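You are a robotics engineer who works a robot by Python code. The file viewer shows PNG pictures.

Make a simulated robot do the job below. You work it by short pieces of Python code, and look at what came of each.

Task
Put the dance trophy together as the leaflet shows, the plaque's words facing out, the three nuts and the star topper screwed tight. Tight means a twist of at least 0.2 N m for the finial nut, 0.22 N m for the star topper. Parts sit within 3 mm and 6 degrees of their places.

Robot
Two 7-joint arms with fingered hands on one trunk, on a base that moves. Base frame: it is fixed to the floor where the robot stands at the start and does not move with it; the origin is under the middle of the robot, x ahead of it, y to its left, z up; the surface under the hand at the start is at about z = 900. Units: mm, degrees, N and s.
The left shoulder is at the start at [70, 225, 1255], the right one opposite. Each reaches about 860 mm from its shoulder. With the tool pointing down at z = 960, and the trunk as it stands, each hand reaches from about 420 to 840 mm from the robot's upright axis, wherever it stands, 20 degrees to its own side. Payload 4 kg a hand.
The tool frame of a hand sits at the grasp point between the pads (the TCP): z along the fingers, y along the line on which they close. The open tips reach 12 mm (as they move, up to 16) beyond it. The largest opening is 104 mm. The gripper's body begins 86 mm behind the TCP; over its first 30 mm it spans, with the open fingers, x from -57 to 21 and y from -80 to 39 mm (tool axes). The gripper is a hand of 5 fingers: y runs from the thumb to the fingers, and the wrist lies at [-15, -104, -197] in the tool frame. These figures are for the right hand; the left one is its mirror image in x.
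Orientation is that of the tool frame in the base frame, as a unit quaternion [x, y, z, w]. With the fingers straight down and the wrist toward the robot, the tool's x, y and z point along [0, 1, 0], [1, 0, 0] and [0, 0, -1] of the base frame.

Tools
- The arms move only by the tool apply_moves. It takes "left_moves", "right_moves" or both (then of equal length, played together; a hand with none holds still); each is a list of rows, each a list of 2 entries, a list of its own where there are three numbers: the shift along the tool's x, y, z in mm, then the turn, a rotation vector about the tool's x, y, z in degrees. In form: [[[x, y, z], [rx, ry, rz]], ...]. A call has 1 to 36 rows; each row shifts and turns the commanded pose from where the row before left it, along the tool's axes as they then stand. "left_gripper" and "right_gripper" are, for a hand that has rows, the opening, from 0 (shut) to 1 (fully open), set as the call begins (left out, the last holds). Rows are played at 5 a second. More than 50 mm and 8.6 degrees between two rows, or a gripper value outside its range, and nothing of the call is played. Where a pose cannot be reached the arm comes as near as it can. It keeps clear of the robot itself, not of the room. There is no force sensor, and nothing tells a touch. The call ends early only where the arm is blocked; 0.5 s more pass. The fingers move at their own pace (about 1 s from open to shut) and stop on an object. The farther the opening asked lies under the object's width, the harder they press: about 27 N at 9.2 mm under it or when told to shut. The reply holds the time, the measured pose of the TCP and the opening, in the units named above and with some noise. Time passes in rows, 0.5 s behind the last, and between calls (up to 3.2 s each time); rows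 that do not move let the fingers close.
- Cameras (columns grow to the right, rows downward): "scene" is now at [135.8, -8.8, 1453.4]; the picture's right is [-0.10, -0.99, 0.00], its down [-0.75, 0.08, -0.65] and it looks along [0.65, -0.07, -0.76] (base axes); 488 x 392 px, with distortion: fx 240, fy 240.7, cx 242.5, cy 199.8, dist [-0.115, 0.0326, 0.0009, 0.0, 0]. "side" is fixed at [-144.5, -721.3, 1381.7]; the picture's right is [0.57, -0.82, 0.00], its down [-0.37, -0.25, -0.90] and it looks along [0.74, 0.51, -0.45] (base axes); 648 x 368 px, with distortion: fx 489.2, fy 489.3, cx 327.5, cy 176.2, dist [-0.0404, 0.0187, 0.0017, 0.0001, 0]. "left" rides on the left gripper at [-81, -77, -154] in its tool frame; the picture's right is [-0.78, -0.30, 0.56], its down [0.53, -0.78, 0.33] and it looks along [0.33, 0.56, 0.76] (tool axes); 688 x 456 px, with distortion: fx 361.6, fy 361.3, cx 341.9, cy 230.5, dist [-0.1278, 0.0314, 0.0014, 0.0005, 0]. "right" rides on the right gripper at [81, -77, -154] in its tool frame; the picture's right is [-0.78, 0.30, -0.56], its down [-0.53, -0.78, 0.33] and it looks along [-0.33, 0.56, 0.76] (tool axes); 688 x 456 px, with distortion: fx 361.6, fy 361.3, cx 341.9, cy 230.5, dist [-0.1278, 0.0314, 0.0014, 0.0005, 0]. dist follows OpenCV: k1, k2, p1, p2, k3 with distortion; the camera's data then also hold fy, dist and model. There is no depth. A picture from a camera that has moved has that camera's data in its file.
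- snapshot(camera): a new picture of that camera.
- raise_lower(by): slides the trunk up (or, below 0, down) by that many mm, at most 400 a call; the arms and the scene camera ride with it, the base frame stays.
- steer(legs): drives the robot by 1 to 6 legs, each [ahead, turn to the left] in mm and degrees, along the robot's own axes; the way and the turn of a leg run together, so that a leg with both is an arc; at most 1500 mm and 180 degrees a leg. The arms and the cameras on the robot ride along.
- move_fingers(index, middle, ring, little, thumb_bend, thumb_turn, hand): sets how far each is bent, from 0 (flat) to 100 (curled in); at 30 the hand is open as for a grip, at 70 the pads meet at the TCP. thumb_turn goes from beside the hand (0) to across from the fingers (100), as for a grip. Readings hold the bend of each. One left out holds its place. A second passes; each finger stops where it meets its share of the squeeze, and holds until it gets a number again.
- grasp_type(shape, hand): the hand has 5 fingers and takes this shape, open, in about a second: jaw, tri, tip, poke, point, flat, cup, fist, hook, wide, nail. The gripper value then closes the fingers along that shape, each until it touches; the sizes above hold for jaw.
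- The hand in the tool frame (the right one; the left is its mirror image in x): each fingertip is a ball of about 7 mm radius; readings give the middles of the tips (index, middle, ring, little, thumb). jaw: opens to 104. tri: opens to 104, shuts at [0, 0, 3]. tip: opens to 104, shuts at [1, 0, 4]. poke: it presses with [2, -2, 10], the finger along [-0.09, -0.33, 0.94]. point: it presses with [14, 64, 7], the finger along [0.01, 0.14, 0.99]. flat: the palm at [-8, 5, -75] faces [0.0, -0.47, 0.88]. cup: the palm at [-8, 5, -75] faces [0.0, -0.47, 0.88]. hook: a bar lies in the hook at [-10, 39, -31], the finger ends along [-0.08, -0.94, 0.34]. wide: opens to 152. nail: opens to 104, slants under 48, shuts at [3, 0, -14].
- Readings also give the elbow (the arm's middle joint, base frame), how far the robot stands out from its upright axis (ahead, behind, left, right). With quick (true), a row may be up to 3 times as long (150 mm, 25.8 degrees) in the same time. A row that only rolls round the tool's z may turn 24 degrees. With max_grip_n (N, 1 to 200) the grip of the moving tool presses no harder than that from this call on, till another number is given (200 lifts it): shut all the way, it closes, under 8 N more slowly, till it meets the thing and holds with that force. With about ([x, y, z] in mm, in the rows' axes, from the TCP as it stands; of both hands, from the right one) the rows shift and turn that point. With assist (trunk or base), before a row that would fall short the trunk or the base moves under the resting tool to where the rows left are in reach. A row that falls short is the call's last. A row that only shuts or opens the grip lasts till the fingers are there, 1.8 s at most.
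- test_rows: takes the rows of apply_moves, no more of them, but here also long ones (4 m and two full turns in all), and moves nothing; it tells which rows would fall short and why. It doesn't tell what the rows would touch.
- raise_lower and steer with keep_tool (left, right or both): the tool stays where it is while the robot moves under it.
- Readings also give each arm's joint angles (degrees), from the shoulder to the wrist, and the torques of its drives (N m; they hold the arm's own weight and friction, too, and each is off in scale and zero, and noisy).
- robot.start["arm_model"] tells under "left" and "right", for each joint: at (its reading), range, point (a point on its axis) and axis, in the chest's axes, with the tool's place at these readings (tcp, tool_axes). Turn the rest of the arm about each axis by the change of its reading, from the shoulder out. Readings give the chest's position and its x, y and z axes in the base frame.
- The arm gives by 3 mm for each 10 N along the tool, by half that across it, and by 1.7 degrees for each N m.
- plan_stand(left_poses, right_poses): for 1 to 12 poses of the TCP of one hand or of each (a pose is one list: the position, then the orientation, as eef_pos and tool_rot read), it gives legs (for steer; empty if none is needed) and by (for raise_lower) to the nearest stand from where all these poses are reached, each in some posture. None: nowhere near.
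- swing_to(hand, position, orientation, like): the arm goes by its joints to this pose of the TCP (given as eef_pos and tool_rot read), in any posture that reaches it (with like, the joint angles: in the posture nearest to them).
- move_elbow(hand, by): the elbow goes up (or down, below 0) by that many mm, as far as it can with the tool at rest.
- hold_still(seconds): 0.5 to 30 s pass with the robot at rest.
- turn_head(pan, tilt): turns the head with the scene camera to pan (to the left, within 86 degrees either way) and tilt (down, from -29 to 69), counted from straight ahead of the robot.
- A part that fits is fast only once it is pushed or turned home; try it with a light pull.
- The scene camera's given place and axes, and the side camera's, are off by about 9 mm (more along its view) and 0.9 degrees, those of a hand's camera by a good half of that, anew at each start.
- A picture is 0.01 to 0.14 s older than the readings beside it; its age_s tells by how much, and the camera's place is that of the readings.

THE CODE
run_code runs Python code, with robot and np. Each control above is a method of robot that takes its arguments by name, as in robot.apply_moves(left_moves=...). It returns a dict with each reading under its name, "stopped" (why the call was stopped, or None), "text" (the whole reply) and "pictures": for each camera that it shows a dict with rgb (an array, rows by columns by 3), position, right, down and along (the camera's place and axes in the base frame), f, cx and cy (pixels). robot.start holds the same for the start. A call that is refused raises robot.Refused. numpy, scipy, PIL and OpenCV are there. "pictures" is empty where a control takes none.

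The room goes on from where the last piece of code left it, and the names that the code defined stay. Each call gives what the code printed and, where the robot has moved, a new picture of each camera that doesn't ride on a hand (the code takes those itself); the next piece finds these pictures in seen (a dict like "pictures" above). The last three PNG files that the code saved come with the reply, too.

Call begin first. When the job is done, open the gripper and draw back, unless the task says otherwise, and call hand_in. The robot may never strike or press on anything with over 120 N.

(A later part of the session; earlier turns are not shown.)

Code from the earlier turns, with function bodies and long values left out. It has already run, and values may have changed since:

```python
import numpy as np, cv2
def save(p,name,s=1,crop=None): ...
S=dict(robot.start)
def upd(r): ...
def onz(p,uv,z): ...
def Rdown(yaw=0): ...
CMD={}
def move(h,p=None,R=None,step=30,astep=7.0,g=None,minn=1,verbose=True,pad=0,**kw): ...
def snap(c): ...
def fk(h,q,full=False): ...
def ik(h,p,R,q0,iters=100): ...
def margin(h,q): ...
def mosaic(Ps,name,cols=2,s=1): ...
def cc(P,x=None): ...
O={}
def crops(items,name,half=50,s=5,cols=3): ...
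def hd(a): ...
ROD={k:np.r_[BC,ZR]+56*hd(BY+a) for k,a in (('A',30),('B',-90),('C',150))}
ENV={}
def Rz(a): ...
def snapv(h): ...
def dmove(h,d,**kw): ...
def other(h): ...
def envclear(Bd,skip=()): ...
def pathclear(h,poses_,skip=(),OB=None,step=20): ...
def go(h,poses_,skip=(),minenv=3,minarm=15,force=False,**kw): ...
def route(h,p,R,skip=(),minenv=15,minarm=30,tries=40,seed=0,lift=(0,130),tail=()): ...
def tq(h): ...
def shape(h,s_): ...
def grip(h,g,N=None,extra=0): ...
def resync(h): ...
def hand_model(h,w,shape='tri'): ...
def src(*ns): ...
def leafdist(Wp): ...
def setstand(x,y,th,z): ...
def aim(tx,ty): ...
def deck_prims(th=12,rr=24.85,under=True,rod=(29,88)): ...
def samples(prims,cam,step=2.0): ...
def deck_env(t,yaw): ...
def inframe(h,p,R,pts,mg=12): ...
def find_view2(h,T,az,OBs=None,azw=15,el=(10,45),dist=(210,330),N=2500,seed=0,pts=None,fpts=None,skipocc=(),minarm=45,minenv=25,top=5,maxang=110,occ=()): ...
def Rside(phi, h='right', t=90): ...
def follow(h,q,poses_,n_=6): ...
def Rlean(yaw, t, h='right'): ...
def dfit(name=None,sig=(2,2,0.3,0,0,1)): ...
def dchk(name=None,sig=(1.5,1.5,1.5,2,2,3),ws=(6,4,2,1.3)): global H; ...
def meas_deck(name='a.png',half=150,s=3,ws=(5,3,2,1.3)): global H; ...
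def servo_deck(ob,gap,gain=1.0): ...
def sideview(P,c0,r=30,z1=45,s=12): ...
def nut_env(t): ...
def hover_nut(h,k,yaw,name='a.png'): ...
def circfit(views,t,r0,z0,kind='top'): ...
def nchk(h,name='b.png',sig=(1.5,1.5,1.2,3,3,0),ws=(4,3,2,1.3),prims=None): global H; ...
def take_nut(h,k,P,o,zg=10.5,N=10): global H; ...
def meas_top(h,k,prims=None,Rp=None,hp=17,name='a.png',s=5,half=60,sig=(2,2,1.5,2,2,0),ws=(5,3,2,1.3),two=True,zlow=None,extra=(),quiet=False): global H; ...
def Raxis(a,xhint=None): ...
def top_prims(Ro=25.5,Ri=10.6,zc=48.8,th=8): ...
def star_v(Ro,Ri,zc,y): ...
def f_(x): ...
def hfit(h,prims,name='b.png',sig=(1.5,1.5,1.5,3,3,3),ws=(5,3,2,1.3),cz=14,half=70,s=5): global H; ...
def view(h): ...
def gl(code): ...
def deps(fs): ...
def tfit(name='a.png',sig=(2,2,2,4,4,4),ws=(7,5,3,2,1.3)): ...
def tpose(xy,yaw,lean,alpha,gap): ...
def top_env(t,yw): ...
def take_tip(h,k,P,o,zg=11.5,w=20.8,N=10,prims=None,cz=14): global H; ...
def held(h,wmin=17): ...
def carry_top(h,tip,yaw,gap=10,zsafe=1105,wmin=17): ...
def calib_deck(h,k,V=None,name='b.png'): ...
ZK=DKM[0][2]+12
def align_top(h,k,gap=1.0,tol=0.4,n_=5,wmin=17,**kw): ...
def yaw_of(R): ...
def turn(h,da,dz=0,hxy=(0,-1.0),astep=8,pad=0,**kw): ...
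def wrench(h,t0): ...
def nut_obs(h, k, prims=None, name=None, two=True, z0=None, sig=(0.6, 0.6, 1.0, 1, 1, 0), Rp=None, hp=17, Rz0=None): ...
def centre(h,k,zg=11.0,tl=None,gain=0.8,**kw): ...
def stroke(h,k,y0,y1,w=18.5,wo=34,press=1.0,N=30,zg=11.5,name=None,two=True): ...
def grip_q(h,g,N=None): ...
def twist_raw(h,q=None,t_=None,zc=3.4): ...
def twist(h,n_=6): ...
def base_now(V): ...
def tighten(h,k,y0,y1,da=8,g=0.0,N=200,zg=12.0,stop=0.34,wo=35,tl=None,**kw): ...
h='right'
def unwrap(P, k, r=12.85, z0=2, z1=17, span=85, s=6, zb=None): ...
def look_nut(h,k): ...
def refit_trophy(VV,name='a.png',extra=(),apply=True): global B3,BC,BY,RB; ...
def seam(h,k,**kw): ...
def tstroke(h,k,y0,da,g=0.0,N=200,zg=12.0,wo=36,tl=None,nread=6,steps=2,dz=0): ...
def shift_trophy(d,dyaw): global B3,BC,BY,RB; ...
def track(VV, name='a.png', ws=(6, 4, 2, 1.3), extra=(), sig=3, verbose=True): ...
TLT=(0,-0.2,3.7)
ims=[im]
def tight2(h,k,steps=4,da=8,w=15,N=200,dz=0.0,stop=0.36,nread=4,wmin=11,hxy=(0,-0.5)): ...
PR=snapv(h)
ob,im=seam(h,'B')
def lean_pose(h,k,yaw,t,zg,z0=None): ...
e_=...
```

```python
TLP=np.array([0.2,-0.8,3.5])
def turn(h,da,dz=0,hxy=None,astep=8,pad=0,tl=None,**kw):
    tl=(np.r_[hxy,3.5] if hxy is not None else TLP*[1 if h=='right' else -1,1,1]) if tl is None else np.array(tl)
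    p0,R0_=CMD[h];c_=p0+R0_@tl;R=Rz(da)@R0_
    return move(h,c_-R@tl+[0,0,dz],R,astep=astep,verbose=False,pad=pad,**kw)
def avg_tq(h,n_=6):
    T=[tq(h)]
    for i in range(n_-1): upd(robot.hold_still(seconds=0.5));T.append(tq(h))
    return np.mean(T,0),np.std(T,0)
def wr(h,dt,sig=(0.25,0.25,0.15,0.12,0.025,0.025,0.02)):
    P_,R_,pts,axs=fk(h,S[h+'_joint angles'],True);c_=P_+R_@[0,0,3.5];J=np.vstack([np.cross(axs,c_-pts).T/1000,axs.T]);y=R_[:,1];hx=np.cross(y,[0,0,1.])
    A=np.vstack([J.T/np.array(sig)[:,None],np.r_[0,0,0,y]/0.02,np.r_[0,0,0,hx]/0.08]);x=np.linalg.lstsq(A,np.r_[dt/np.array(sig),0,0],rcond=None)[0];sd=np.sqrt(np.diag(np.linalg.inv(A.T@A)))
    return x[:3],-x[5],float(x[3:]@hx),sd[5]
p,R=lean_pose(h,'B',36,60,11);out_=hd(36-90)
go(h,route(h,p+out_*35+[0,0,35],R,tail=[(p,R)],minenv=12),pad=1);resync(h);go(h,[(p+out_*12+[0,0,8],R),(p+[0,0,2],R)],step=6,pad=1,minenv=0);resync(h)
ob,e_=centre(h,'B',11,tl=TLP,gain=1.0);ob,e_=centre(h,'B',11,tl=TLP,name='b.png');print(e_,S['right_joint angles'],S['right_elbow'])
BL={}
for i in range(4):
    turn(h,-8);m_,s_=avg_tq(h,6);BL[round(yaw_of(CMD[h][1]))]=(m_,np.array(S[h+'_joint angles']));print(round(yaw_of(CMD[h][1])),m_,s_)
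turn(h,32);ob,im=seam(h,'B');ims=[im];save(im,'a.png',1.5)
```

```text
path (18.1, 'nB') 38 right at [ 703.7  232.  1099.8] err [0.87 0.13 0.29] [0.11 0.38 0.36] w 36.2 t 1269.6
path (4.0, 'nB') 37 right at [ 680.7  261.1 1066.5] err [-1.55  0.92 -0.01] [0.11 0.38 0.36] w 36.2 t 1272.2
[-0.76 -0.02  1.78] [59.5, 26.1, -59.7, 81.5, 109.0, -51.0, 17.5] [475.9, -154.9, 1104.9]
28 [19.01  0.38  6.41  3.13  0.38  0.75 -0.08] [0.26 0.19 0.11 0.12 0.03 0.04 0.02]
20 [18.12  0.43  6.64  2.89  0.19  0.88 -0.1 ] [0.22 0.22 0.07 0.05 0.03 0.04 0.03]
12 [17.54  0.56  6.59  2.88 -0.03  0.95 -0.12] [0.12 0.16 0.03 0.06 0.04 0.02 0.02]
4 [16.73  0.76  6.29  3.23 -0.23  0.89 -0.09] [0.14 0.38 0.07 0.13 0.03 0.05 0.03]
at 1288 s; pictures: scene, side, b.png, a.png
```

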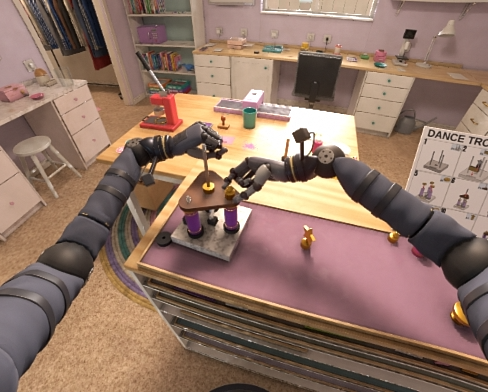

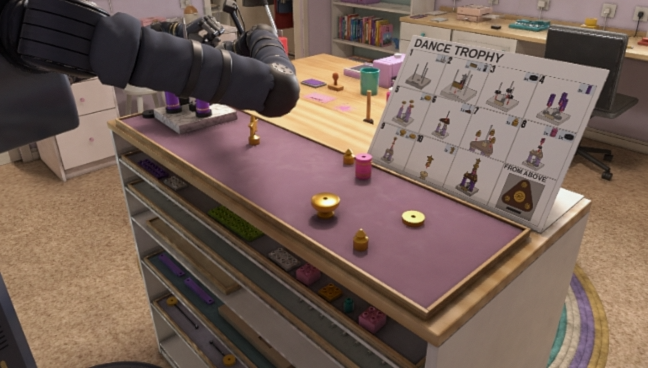

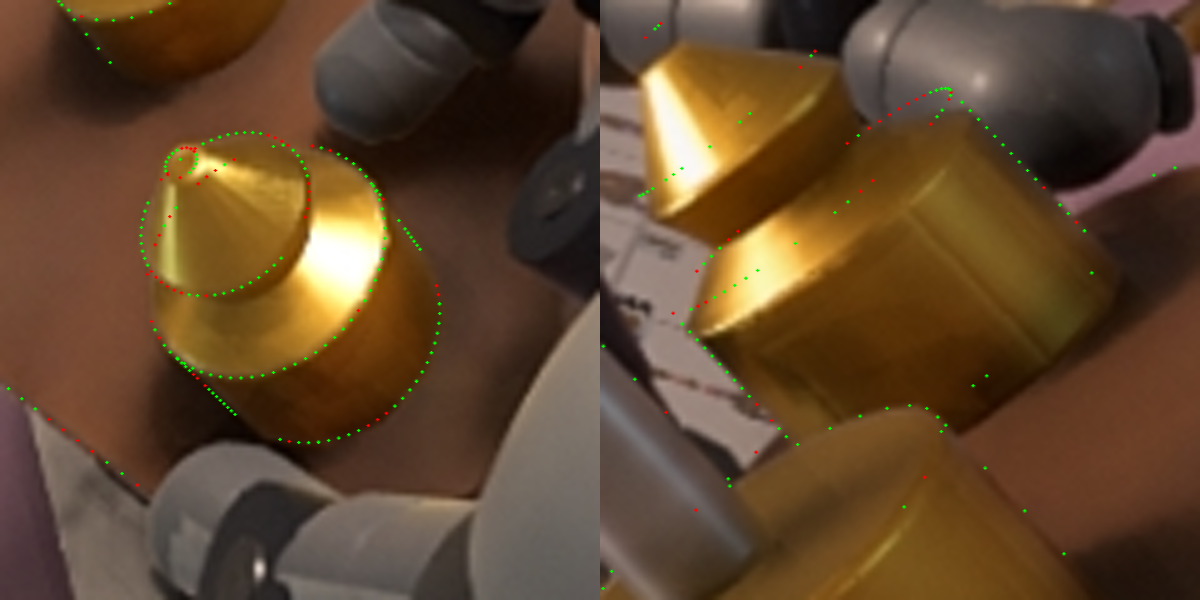

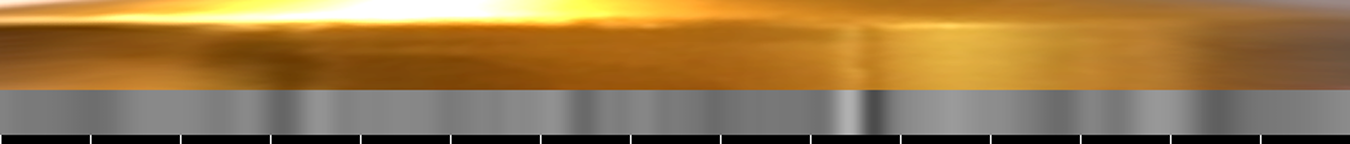

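```python
SEAT={'B':ZK-1.3}
_nut_obs=globals().get('_nut_obs',nut_obs)
def nut_obs(h,k,**kw):
    if k in SEAT:
        kw.setdefault('sig',(0.5,0.5,0.15,0.3,0.3,0));kw['z0']=SEAT[k]
    return _nut_obs(h,k,**kw)
o=track([snapv('right'),snapv('left')],name=None,ws=(5,3,2,1.3),sig=1.5,verbose=True)
ob,e_=centre(h,'B',10.8,tl=TLP,gain=1.0);print(e_);ob,e_=centre(h,'B',10.8,tl=TLP,name='b.png');print(e_,ob['cams'])
ob,im=seam(h,'B');ims=[im];save(im,'a.png',1.5)
```

```text
cams [[0.25, -0.44, -0.46], [-0.13, 0.65, 0.38]]
base t [694.65 315.53 933.56] d [-0.35 -0.54 -0.04 -0.    0.    0.03] sd [0.4  0.4  0.07 0.   0.   0.05] inl [(0, 194, 224), (1, 109, 142)]
deck t [ 695.31  314.95 1041.1 ] d [-0.4  -0.76  0.04  0.   -0.    0.33] sd [0.4  0.4  0.07 0.   0.   0.07] inl [(0, 243, 274), (1, 167, 205)]
trophy at [694.65 315.53] -15.69 deck rel [ 0.66 -0.58]
[-0.2   0.86 -1.66]
[ 0.39  0.42 -0.31] [array([-0.47,  0.41,  0.39]), array([-0.18,  0.72,  0.31])]
at 1289 s; pictures: scene, side, b.png, a.png
```

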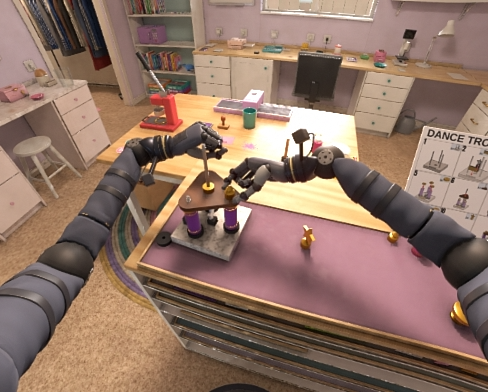

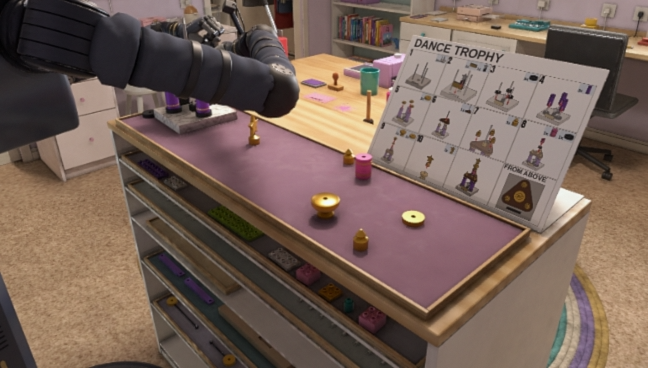

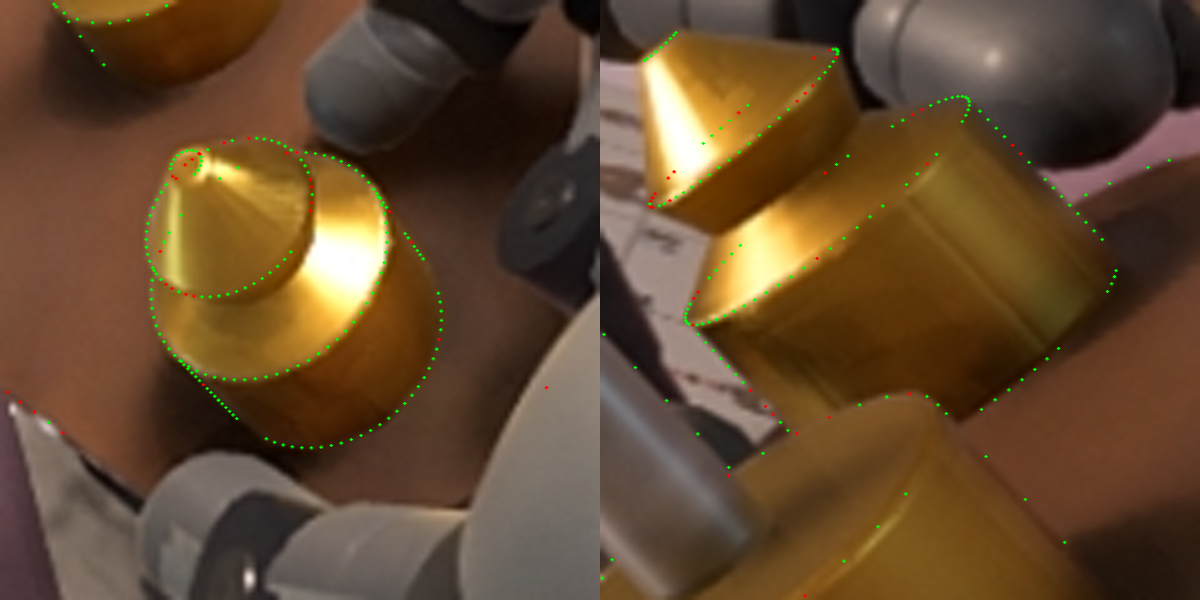

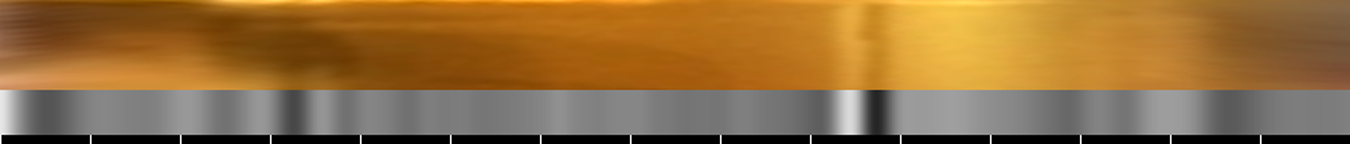

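```python
def tight3(h,k,steps=4,da=8,w=7,BL=None,wmin=10,stop=0.4):
    global ims
    d0=base_now([snapv(other(h))]);T0=avg_tq(h,4)[0];grip_q(h,w/104,200);upd(robot.hold_still(seconds=0.8));F,Mz,Mh,sd=wr(h,avg_tq(h,4)[0]-T0)
    print('closed w',S[h+'_gripper_width'],'F',F,'twist',round(Mz,3),S[h+'_fingertips'][0],S[h+'_fingertips'][4]);pics=[]
    for i in range(steps):
        turn(h,-da);T=avg_tq(h,6)[0];y=round(yaw_of(CMD[h][1]));F,Mz,Mh,sd=wr(h,T-BL[y][0]);d_=base_now([snapv(other(h))])-d0
        ob,im=seam(h,k);ims.append(im);pics.append((ob['P'],ob['P']['TP']))
        print('  yaw',y,'twist',round(Mz,3),'+-',round(sd,3),'Mh',round(Mh,2),'F',F,'w',S[h+'_gripper_width'],S[h+'_fingertips'][0],S[h+'_fingertips'][4],'trophy',d_[[0,1,5]],'dq',np.round(np.abs(S[h+'_joint angles']-BL[y][1]).max(),1))
        if Mz>stop or abs(d_[5])>2 or np.linalg.norm(d_[:2])>2.5 or S[h+'_gripper_width']<wmin: break
    crops(pics,'b.png',half=60,s=3.5 if False else 3,cols=4)
tight3(h,'B',BL=BL)
grip_q(h,37/104);turn(h,36-yaw_of(CMD[h][1]));ob,im=seam(h,'B');ims.append(im);save(np.vstack(ims),'a.png',1.3)
```

```text
closed w 7.7 F [-2.43  7.76 -1.51] twist -0.256 [1.9, 5.9, 2.1] [-2.0, -6.5, 0.4]
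  yaw 28 twist -0.306 +- 0.125 Mh -0.19 F [-1.99  7.5  -0.76] w 9.1 [0.7, 10.4, 3.6] [0.8, -11.2, 1.8] trophy [-1.15  0.97 -0.74] dq 7.3
crop 0 origin 284 241
at 1300 s; pictures: scene, side, b.png, a.png
```

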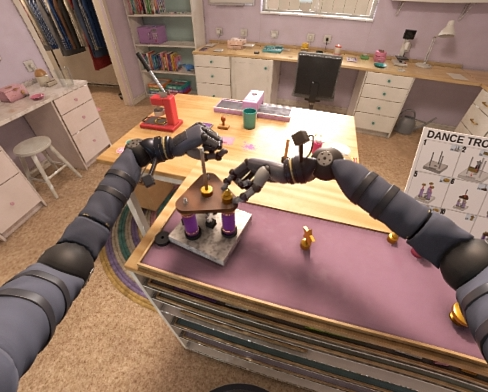

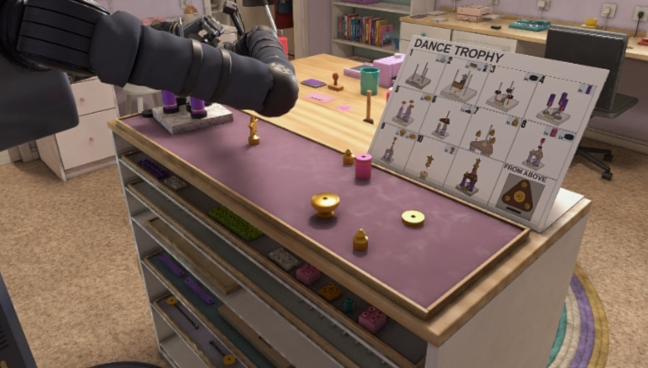

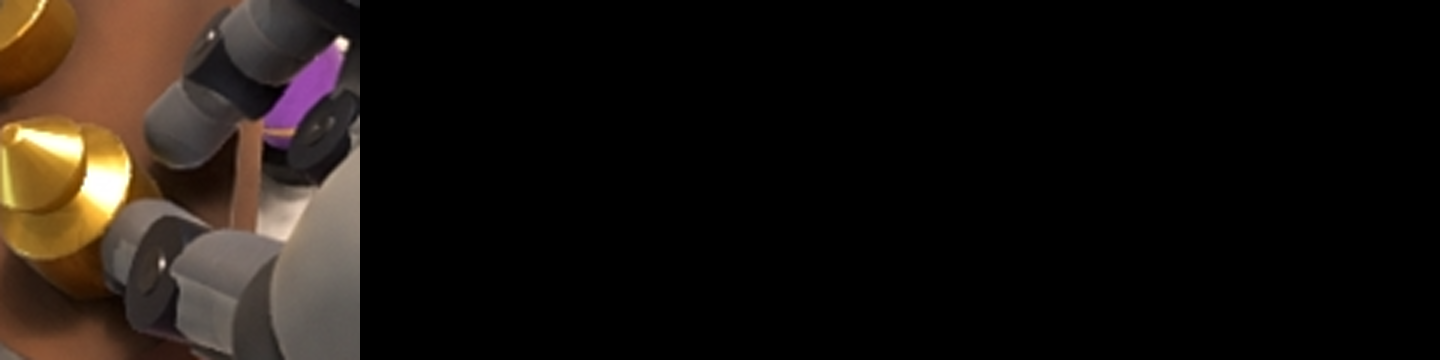

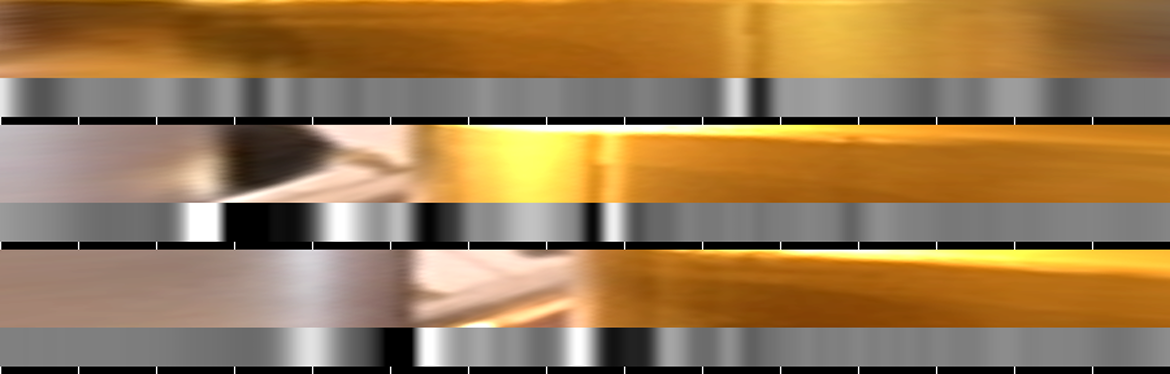

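```python
resync('left');resync('right')
PL=snapv('left');PR=snapv('right')
print(CMD['left'][0],CMD['right'][0],S['right_gripper_width'],S['time_s'])
mosaic([PL,PR],'a.png',2,s=1.4)
save(snap('scene'),'b.png',2)
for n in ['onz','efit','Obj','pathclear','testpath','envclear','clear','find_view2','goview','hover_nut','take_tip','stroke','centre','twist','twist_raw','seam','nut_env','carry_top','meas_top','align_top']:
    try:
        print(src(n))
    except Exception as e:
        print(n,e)
```

```text
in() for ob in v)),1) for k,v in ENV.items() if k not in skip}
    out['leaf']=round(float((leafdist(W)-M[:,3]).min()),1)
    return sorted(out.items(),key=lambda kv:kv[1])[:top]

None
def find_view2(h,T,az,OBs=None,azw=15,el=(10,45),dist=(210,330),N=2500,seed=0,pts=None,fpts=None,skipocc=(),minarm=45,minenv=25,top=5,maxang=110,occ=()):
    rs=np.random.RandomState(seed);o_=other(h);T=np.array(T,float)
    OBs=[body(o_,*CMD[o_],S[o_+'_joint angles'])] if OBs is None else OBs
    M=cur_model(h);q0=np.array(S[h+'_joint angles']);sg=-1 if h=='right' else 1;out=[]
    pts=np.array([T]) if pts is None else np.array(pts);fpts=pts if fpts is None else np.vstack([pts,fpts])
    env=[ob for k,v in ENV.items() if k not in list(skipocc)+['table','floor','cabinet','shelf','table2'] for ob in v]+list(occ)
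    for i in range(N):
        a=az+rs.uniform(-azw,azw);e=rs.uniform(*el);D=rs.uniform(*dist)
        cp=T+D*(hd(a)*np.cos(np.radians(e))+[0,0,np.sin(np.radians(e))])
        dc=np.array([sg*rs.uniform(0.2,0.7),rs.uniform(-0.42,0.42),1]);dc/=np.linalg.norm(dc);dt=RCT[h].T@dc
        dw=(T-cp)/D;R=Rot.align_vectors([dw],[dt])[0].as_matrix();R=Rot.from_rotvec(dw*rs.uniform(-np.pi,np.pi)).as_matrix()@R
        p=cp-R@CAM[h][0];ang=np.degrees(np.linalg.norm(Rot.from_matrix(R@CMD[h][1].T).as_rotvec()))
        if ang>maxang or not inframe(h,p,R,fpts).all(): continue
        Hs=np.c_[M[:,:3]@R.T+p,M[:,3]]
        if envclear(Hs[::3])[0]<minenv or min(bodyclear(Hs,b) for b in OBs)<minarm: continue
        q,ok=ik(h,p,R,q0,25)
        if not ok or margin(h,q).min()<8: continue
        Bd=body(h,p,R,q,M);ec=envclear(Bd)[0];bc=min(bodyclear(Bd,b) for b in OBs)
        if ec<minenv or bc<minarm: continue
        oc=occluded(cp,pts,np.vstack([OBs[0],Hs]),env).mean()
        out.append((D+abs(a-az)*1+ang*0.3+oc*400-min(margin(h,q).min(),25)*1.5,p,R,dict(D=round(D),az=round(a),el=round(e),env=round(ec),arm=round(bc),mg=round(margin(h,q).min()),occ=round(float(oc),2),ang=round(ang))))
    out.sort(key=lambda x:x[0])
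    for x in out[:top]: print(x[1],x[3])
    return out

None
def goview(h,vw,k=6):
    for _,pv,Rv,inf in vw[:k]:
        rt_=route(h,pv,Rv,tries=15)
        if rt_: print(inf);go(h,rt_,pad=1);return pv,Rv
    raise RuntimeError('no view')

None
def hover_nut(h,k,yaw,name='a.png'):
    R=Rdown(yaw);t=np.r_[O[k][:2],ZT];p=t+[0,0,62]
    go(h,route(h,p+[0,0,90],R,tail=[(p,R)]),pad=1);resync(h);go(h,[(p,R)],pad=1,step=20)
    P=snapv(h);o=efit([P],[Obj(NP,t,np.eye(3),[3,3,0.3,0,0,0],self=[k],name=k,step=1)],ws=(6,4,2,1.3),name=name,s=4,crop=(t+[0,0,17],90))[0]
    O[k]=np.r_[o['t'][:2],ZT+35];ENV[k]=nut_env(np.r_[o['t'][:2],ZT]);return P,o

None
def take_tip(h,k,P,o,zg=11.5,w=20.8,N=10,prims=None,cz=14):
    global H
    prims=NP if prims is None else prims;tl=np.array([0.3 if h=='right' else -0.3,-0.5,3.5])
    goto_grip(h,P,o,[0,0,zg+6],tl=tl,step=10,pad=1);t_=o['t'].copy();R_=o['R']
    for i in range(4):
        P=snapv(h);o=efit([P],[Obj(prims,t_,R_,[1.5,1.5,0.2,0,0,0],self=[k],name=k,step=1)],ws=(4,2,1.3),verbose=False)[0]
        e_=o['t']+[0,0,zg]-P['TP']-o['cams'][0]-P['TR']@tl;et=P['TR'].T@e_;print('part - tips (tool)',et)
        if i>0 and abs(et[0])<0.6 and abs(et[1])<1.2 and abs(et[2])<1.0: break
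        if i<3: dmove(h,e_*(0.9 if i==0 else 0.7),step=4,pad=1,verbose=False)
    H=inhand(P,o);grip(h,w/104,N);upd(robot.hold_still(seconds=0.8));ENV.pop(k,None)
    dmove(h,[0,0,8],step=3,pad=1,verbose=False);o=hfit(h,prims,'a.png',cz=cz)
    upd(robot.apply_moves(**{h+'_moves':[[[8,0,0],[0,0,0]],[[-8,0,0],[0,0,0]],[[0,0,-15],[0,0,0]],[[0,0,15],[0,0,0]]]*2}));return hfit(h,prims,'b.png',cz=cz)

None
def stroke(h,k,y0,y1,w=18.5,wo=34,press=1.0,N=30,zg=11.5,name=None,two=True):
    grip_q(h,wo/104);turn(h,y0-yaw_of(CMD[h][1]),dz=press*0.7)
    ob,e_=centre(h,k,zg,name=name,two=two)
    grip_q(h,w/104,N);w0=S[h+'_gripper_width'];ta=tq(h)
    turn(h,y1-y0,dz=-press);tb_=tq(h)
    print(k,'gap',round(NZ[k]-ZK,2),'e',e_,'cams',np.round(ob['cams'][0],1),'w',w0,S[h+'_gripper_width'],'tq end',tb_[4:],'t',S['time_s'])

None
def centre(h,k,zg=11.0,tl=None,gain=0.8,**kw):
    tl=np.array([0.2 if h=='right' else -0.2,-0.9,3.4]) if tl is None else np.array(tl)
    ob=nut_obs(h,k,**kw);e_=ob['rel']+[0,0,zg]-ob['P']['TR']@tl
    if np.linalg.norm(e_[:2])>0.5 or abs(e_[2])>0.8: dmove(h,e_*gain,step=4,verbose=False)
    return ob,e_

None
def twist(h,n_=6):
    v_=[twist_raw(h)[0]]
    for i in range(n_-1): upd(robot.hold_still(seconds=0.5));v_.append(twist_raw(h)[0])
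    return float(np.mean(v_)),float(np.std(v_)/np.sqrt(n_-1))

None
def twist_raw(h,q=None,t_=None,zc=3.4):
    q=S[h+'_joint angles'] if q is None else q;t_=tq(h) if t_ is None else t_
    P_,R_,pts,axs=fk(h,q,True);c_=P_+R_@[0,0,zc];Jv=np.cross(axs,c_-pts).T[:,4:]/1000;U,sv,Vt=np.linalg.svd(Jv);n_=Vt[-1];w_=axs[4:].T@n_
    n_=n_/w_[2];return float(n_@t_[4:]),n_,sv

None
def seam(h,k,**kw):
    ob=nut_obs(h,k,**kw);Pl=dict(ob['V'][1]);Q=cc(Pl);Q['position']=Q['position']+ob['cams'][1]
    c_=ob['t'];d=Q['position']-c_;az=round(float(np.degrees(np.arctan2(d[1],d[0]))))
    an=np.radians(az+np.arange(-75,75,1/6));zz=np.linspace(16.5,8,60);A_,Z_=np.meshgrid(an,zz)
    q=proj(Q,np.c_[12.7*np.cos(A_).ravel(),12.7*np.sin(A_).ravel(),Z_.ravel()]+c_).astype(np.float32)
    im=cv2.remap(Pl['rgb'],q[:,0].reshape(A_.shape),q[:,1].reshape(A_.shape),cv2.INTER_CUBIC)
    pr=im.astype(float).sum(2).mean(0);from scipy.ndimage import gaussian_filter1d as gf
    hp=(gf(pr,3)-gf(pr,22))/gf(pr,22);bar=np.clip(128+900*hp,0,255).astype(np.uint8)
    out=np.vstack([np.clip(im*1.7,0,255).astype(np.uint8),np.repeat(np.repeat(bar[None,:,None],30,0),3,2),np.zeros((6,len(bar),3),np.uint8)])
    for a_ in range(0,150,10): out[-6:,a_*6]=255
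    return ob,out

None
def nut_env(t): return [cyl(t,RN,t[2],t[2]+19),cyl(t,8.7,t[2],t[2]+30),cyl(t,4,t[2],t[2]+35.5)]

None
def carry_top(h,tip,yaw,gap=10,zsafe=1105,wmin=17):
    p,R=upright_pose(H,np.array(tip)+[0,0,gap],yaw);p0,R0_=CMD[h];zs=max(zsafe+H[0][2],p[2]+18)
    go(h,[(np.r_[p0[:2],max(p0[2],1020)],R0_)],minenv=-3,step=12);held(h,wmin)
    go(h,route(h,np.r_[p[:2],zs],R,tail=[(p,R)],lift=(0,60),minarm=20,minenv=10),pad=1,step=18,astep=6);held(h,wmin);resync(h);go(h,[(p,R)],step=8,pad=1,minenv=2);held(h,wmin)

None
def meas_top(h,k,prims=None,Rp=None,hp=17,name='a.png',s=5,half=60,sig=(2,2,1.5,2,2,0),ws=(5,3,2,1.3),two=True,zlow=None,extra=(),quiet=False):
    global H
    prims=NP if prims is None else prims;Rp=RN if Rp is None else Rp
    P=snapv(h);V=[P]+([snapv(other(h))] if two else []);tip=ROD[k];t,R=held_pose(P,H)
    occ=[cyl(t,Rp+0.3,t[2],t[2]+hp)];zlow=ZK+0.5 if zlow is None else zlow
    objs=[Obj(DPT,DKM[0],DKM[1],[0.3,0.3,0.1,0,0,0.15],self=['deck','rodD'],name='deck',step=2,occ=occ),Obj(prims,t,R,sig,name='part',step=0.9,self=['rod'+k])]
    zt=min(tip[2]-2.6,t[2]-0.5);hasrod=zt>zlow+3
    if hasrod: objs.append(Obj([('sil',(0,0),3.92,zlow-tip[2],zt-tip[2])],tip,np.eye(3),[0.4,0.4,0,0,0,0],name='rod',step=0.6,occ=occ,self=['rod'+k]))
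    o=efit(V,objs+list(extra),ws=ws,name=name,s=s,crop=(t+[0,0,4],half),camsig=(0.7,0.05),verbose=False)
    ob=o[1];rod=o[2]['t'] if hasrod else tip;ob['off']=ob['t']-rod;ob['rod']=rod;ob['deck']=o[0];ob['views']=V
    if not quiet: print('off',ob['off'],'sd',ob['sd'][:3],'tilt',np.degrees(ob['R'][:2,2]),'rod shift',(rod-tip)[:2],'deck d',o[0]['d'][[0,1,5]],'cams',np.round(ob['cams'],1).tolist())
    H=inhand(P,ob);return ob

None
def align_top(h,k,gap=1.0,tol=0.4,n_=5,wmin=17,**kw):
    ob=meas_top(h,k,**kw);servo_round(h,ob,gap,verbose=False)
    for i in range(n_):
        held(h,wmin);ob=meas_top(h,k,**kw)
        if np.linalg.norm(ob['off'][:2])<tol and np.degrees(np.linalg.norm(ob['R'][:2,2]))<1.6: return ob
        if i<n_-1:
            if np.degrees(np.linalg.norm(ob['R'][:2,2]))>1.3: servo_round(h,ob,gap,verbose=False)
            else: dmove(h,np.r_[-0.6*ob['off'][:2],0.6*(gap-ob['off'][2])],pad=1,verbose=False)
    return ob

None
at 1300 s; pictures: a.png, b.png
```

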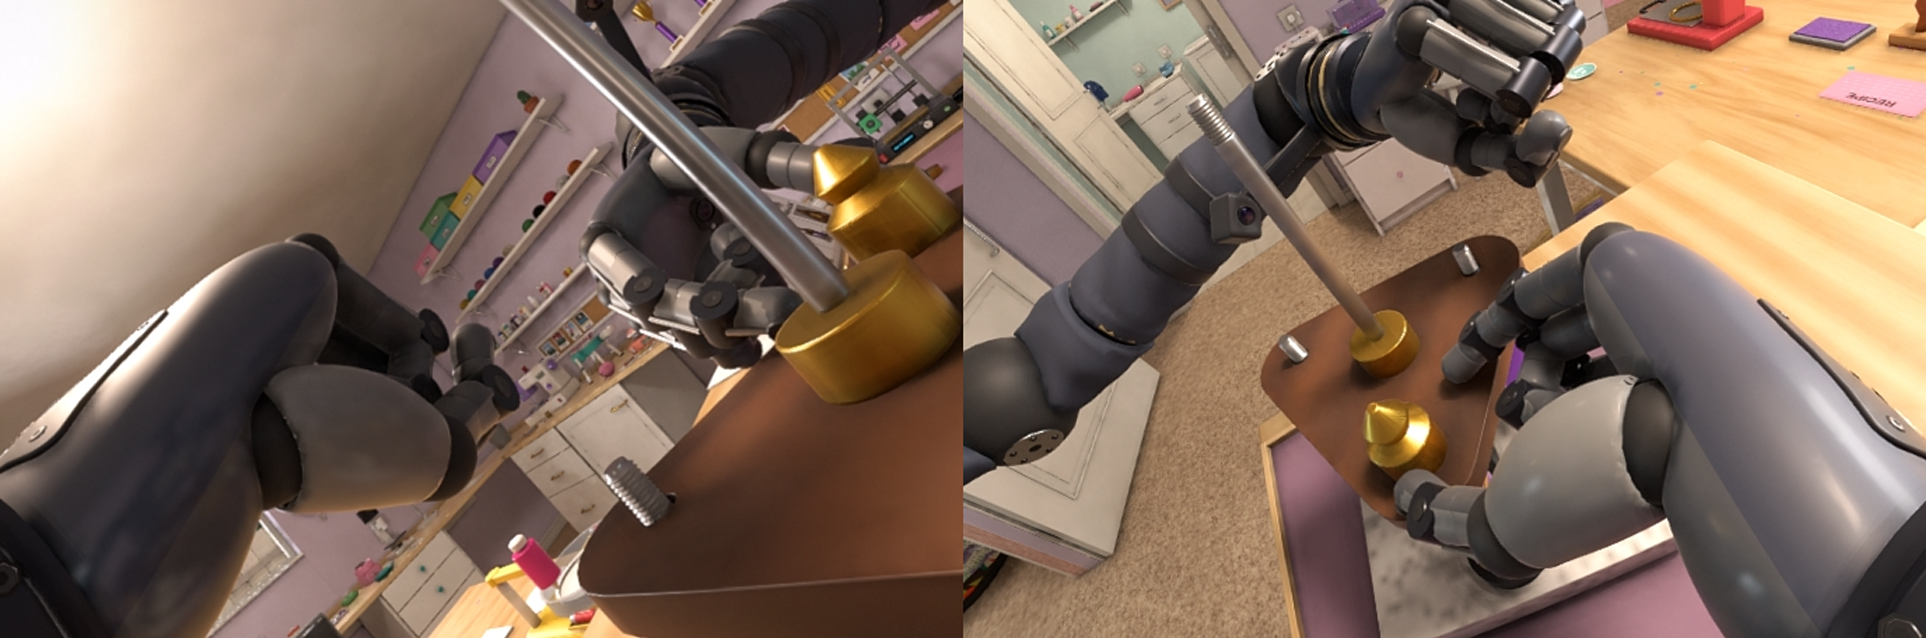

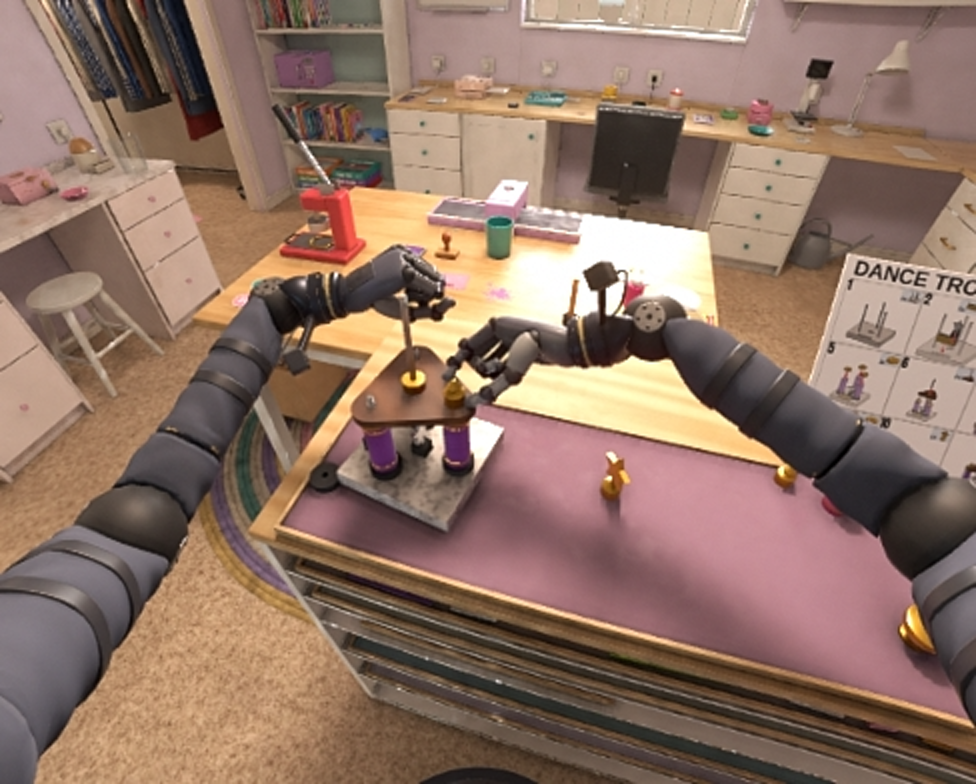

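```python
p,R=CMD['right'];print(R[:,2],R[:,1])
r=dmove('right',-R[:,2]*25-R[:,1]*3+[0,0,3],step=8,pad=1)
r=dmove('right',-R[:,2]*35+[0,0,30],step=15,pad=1)
PR=snapv('right');PL=snapv('left')
save(PR,'a.png',2)
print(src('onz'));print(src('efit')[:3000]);print(ENV.keys())
```

```text
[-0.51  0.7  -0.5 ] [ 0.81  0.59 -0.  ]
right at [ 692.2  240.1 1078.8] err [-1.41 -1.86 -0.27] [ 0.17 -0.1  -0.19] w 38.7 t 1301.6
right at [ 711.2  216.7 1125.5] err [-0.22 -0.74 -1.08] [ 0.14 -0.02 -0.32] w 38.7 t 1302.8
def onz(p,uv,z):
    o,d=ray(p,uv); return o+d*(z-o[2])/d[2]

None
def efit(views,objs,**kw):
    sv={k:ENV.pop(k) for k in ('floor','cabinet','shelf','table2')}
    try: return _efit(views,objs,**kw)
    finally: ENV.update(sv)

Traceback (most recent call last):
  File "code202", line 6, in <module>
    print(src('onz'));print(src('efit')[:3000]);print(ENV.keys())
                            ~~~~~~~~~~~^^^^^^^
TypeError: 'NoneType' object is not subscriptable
at 1303 s; pictures: scene, side, a.png
```

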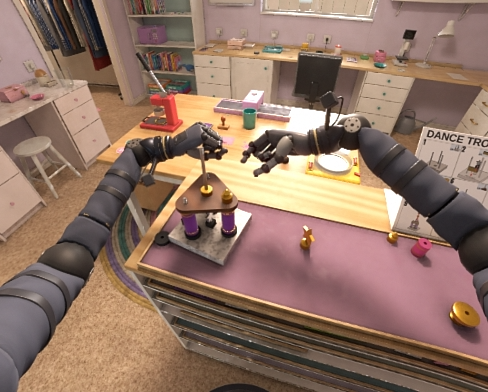

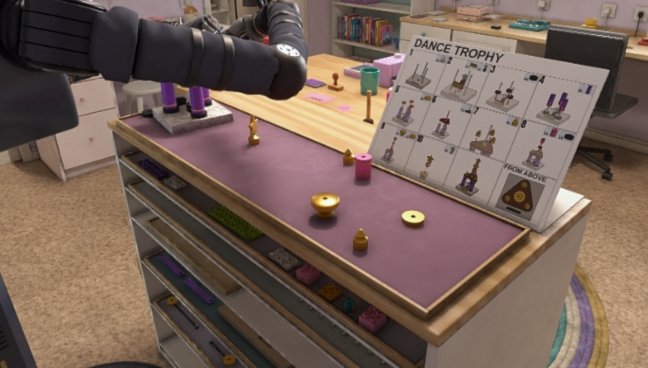

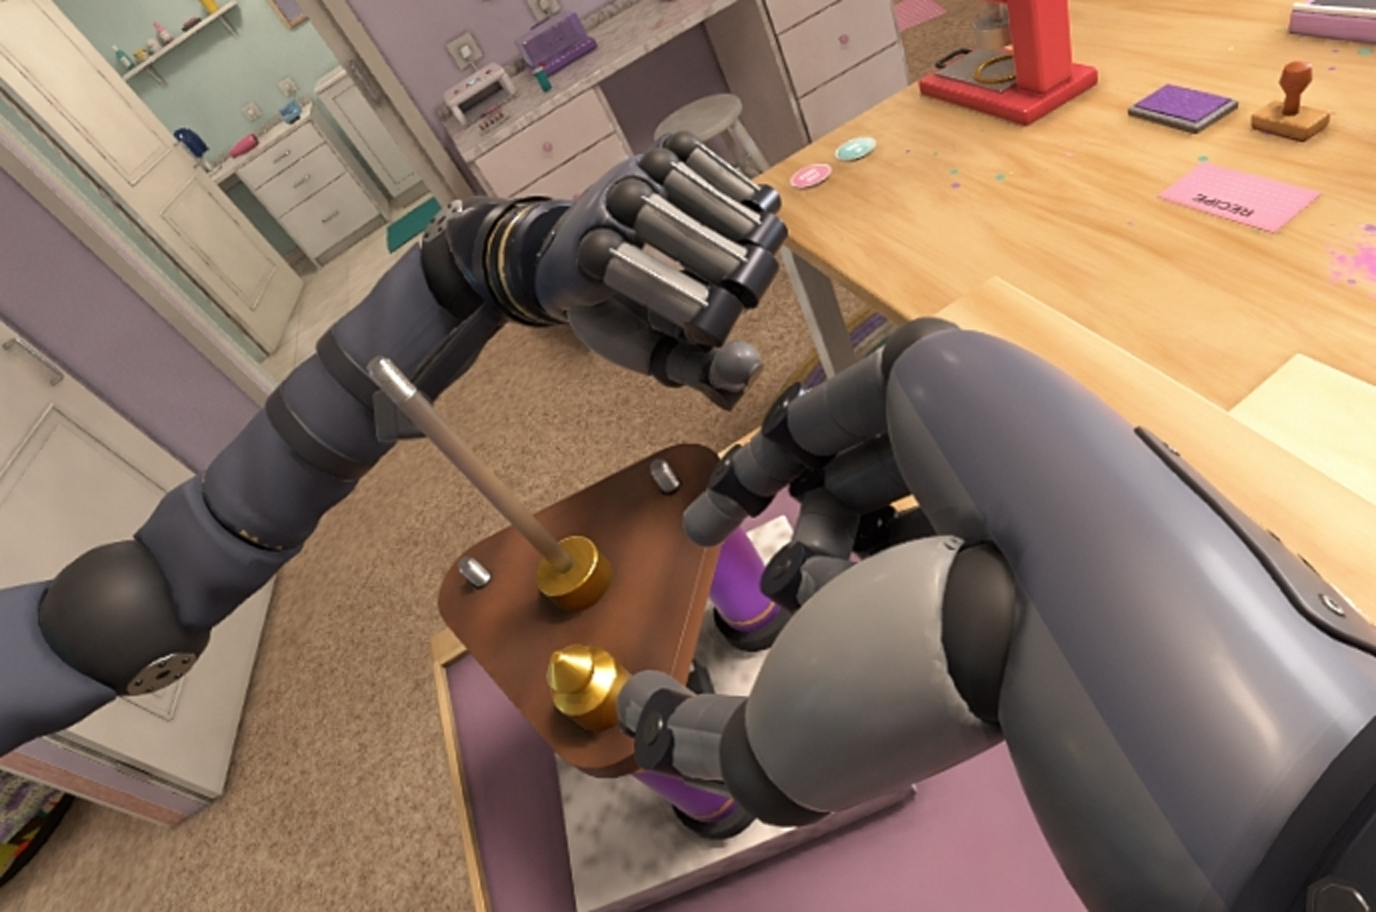

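```python
Q=cc(PR)
pa=onz(Q,(660/2,466/2),1068);pc_=onz(Q,(466/2,565/2),1068);pb=onz(Q,(567/2,658/2),ZK-1.3+35.4)
print(pa,pb,pc_,{k:ROD[k] for k in 'ABC'})
src_=np.array([ROD[k][:2] for k in 'ABC']);dst=np.array([pa[:2],pb[:2],pc_[:2]])
a_=src_-src_.mean(0);b_=dst-dst.mean(0);ang=np.degrees(np.arctan2((a_[:,0]*b_[:,1]-a_[:,1]*b_[:,0]).sum(),(a_*b_).sum()))
print(dst.mean(0)-src_.mean(0),ang,np.linalg.norm(b_,axis=1));print(ENV.keys());print(ENV['kL'],O['kL'])
print(cc(PL)['position'])
```

```text
[ 744.59  325.66 1068.  ] [ 671.97  263.15 1087.16] [ 653.97  359.49 1068.  ] {'A': array([ 748.91,  329.37, 1068.  ]), 'B': array([ 679.5 ,  261.62, 1068.  ]), 'C': array([ 655.53,  355.61, 1068.  ])}
[-4.47  0.57] -4.029621466342419 [55.25 55.99 56.51]
dict_keys(['rodA', 'rodB', 'rodC', 'base', 'table', 'kL', 'pk', 'cup', 'n1', 'n2', 'plq', 'ss', 'kB', 'kA', 'kC', 'pC', 'pB', 'pA', 'gA', 'gB', 'gC', 'g3', 'deck', 'rodD', 'mat', 'top', 'nB', 'floor', 'cabinet', 'shelf', 'table2'])
[('c', array([639.95, 443.03]), 22, 908.0, 920.0)] [639.95 443.03 920.  ]
[ 679.1   424.4  1098.93]
at 1303 s; pictures: none, as the robot has not moved
```

```python
shift_trophy(dst.mean(0)-src_.mean(0),ang)
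o=track([PR,PL],name='a.png',ws=(8,6,4,2,1.3))
save(seen['scene'],'b.png',6,crop=(130,150,280,280))
print(ENV['base'])
```

```text
cams [[-0.18, -0.58, 0.18], [0.35, 0.34, 0.62]]
base t [688.46 319.19 933.51] d [-1.72  3.09 -0.09 -0.    0.   -0.96] sd [0.43 0.42 0.07 0.   0.   0.06] inl [(0, 221, 243), (1, 106, 129)]
deck t [ 688.12  318.29 1041.12] d [-2.67  2.81  0.06  0.   -0.   -1.72] sd [0.42 0.42 0.07 0.   0.   0.07] inl [(0, 307, 338), (1, 164, 185)]
trophy at [688.46 319.19] -20.68 deck rel [-0.34 -0.9 ]
[('b', array([688.46, 319.19]), (np.float64(-20.681631661652574), 85, 85), 908.0, 933.6)]
at 1303 s; pictures: a.png, b.png
```

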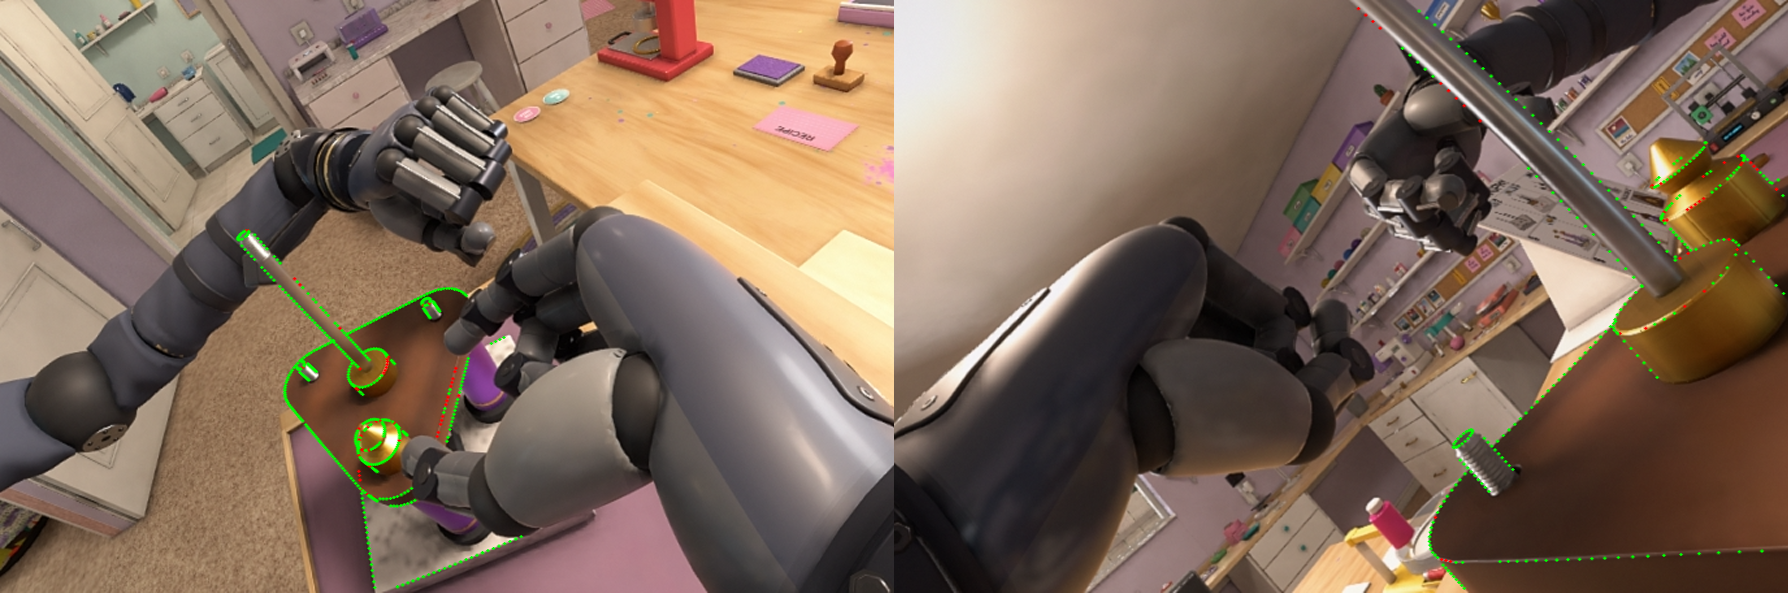

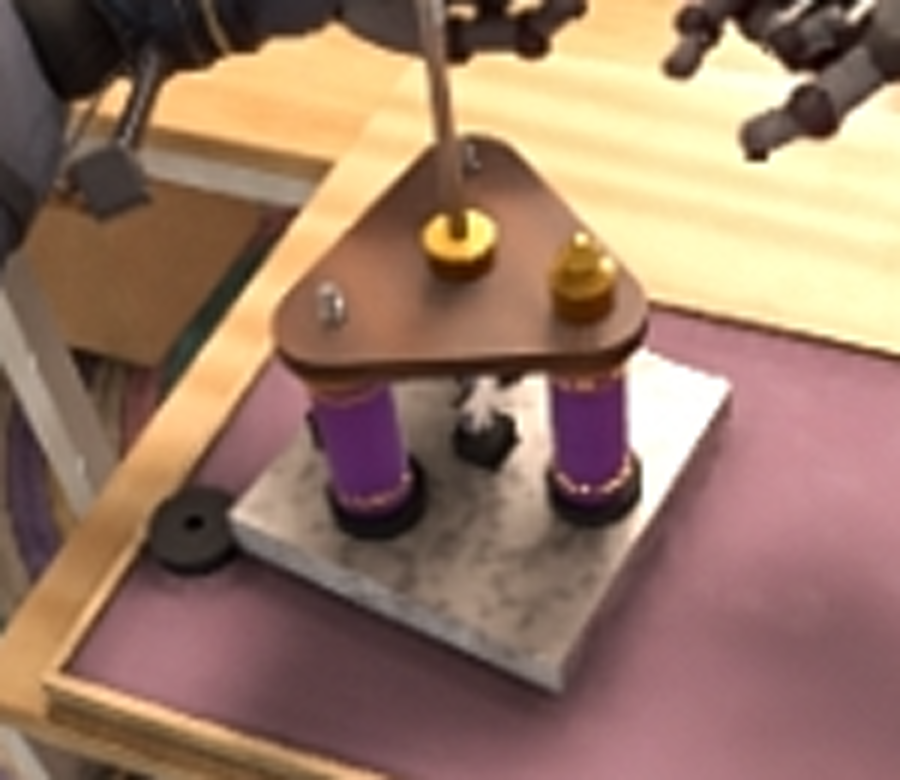

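```python
h='right';k='B'
resync(h);resync('left')
R=Rdown(15);p=np.r_[ROD[k][:2],ZK-1.3+15.3]-R@TLP
rt=route(h,p+[0,0,45],R,tail=[(p,R)],minenv=8,minarm=15);go(h,rt,pad=1,step=20,minarm=12);resync(h);go(h,[(p+[0,0,45],R)],pad=1)
o=track([snapv('right'),snapv('left')],name='a.png',sig=1.5)
p=np.r_[ROD[k][:2],ZK-1.3+15.3]-R@TLP
print(pathclear(h,[(p,R)],skip=()))
```

```text
path (21.4, 'rodD') 45 right at [ 668.6  266.9 1114.8] err [-0.9   0.08 -0.76] [ 0.27 -0.21 -0.05] w 38.7 t 1305.5
path (21.4, 'rodD') 55 right at [ 668.9  266.9 1114.7] err [-0.6   0.08 -0.86] [-0.25  0.05 -0.05] w 38.7 t 1305.9
cams [[0.33, -0.62, 0.37], [-0.16, 0.59, 0.61]]
base t [687.97 319.24 933.49] d [-0.49  0.05 -0.11 -0.    0.   -0.09] sd [0.4  0.4  0.07 0.   0.   0.05] inl [(0, 218, 236), (1, 104, 134)]
deck t [ 687.59  318.41 1041.15] d [-0.53  0.12  0.09  0.   -0.   -0.2 ] sd [0.4  0.4  0.07 0.   0.   0.06] inl [(0, 351, 391), (1, 158, 183)]
trophy at [687.97 319.24] -20.77 deck rel [-0.38 -0.84]
{'ik': True, 'env': (4.3, 'nB'), 'arm': 52, 'mg': 36, 'q': array([ 98.71,  13.35, -96.84, 100.12,  61.12, -73.9 ,  78.65])}
at 1306 s; pictures: scene, side, a.png
```

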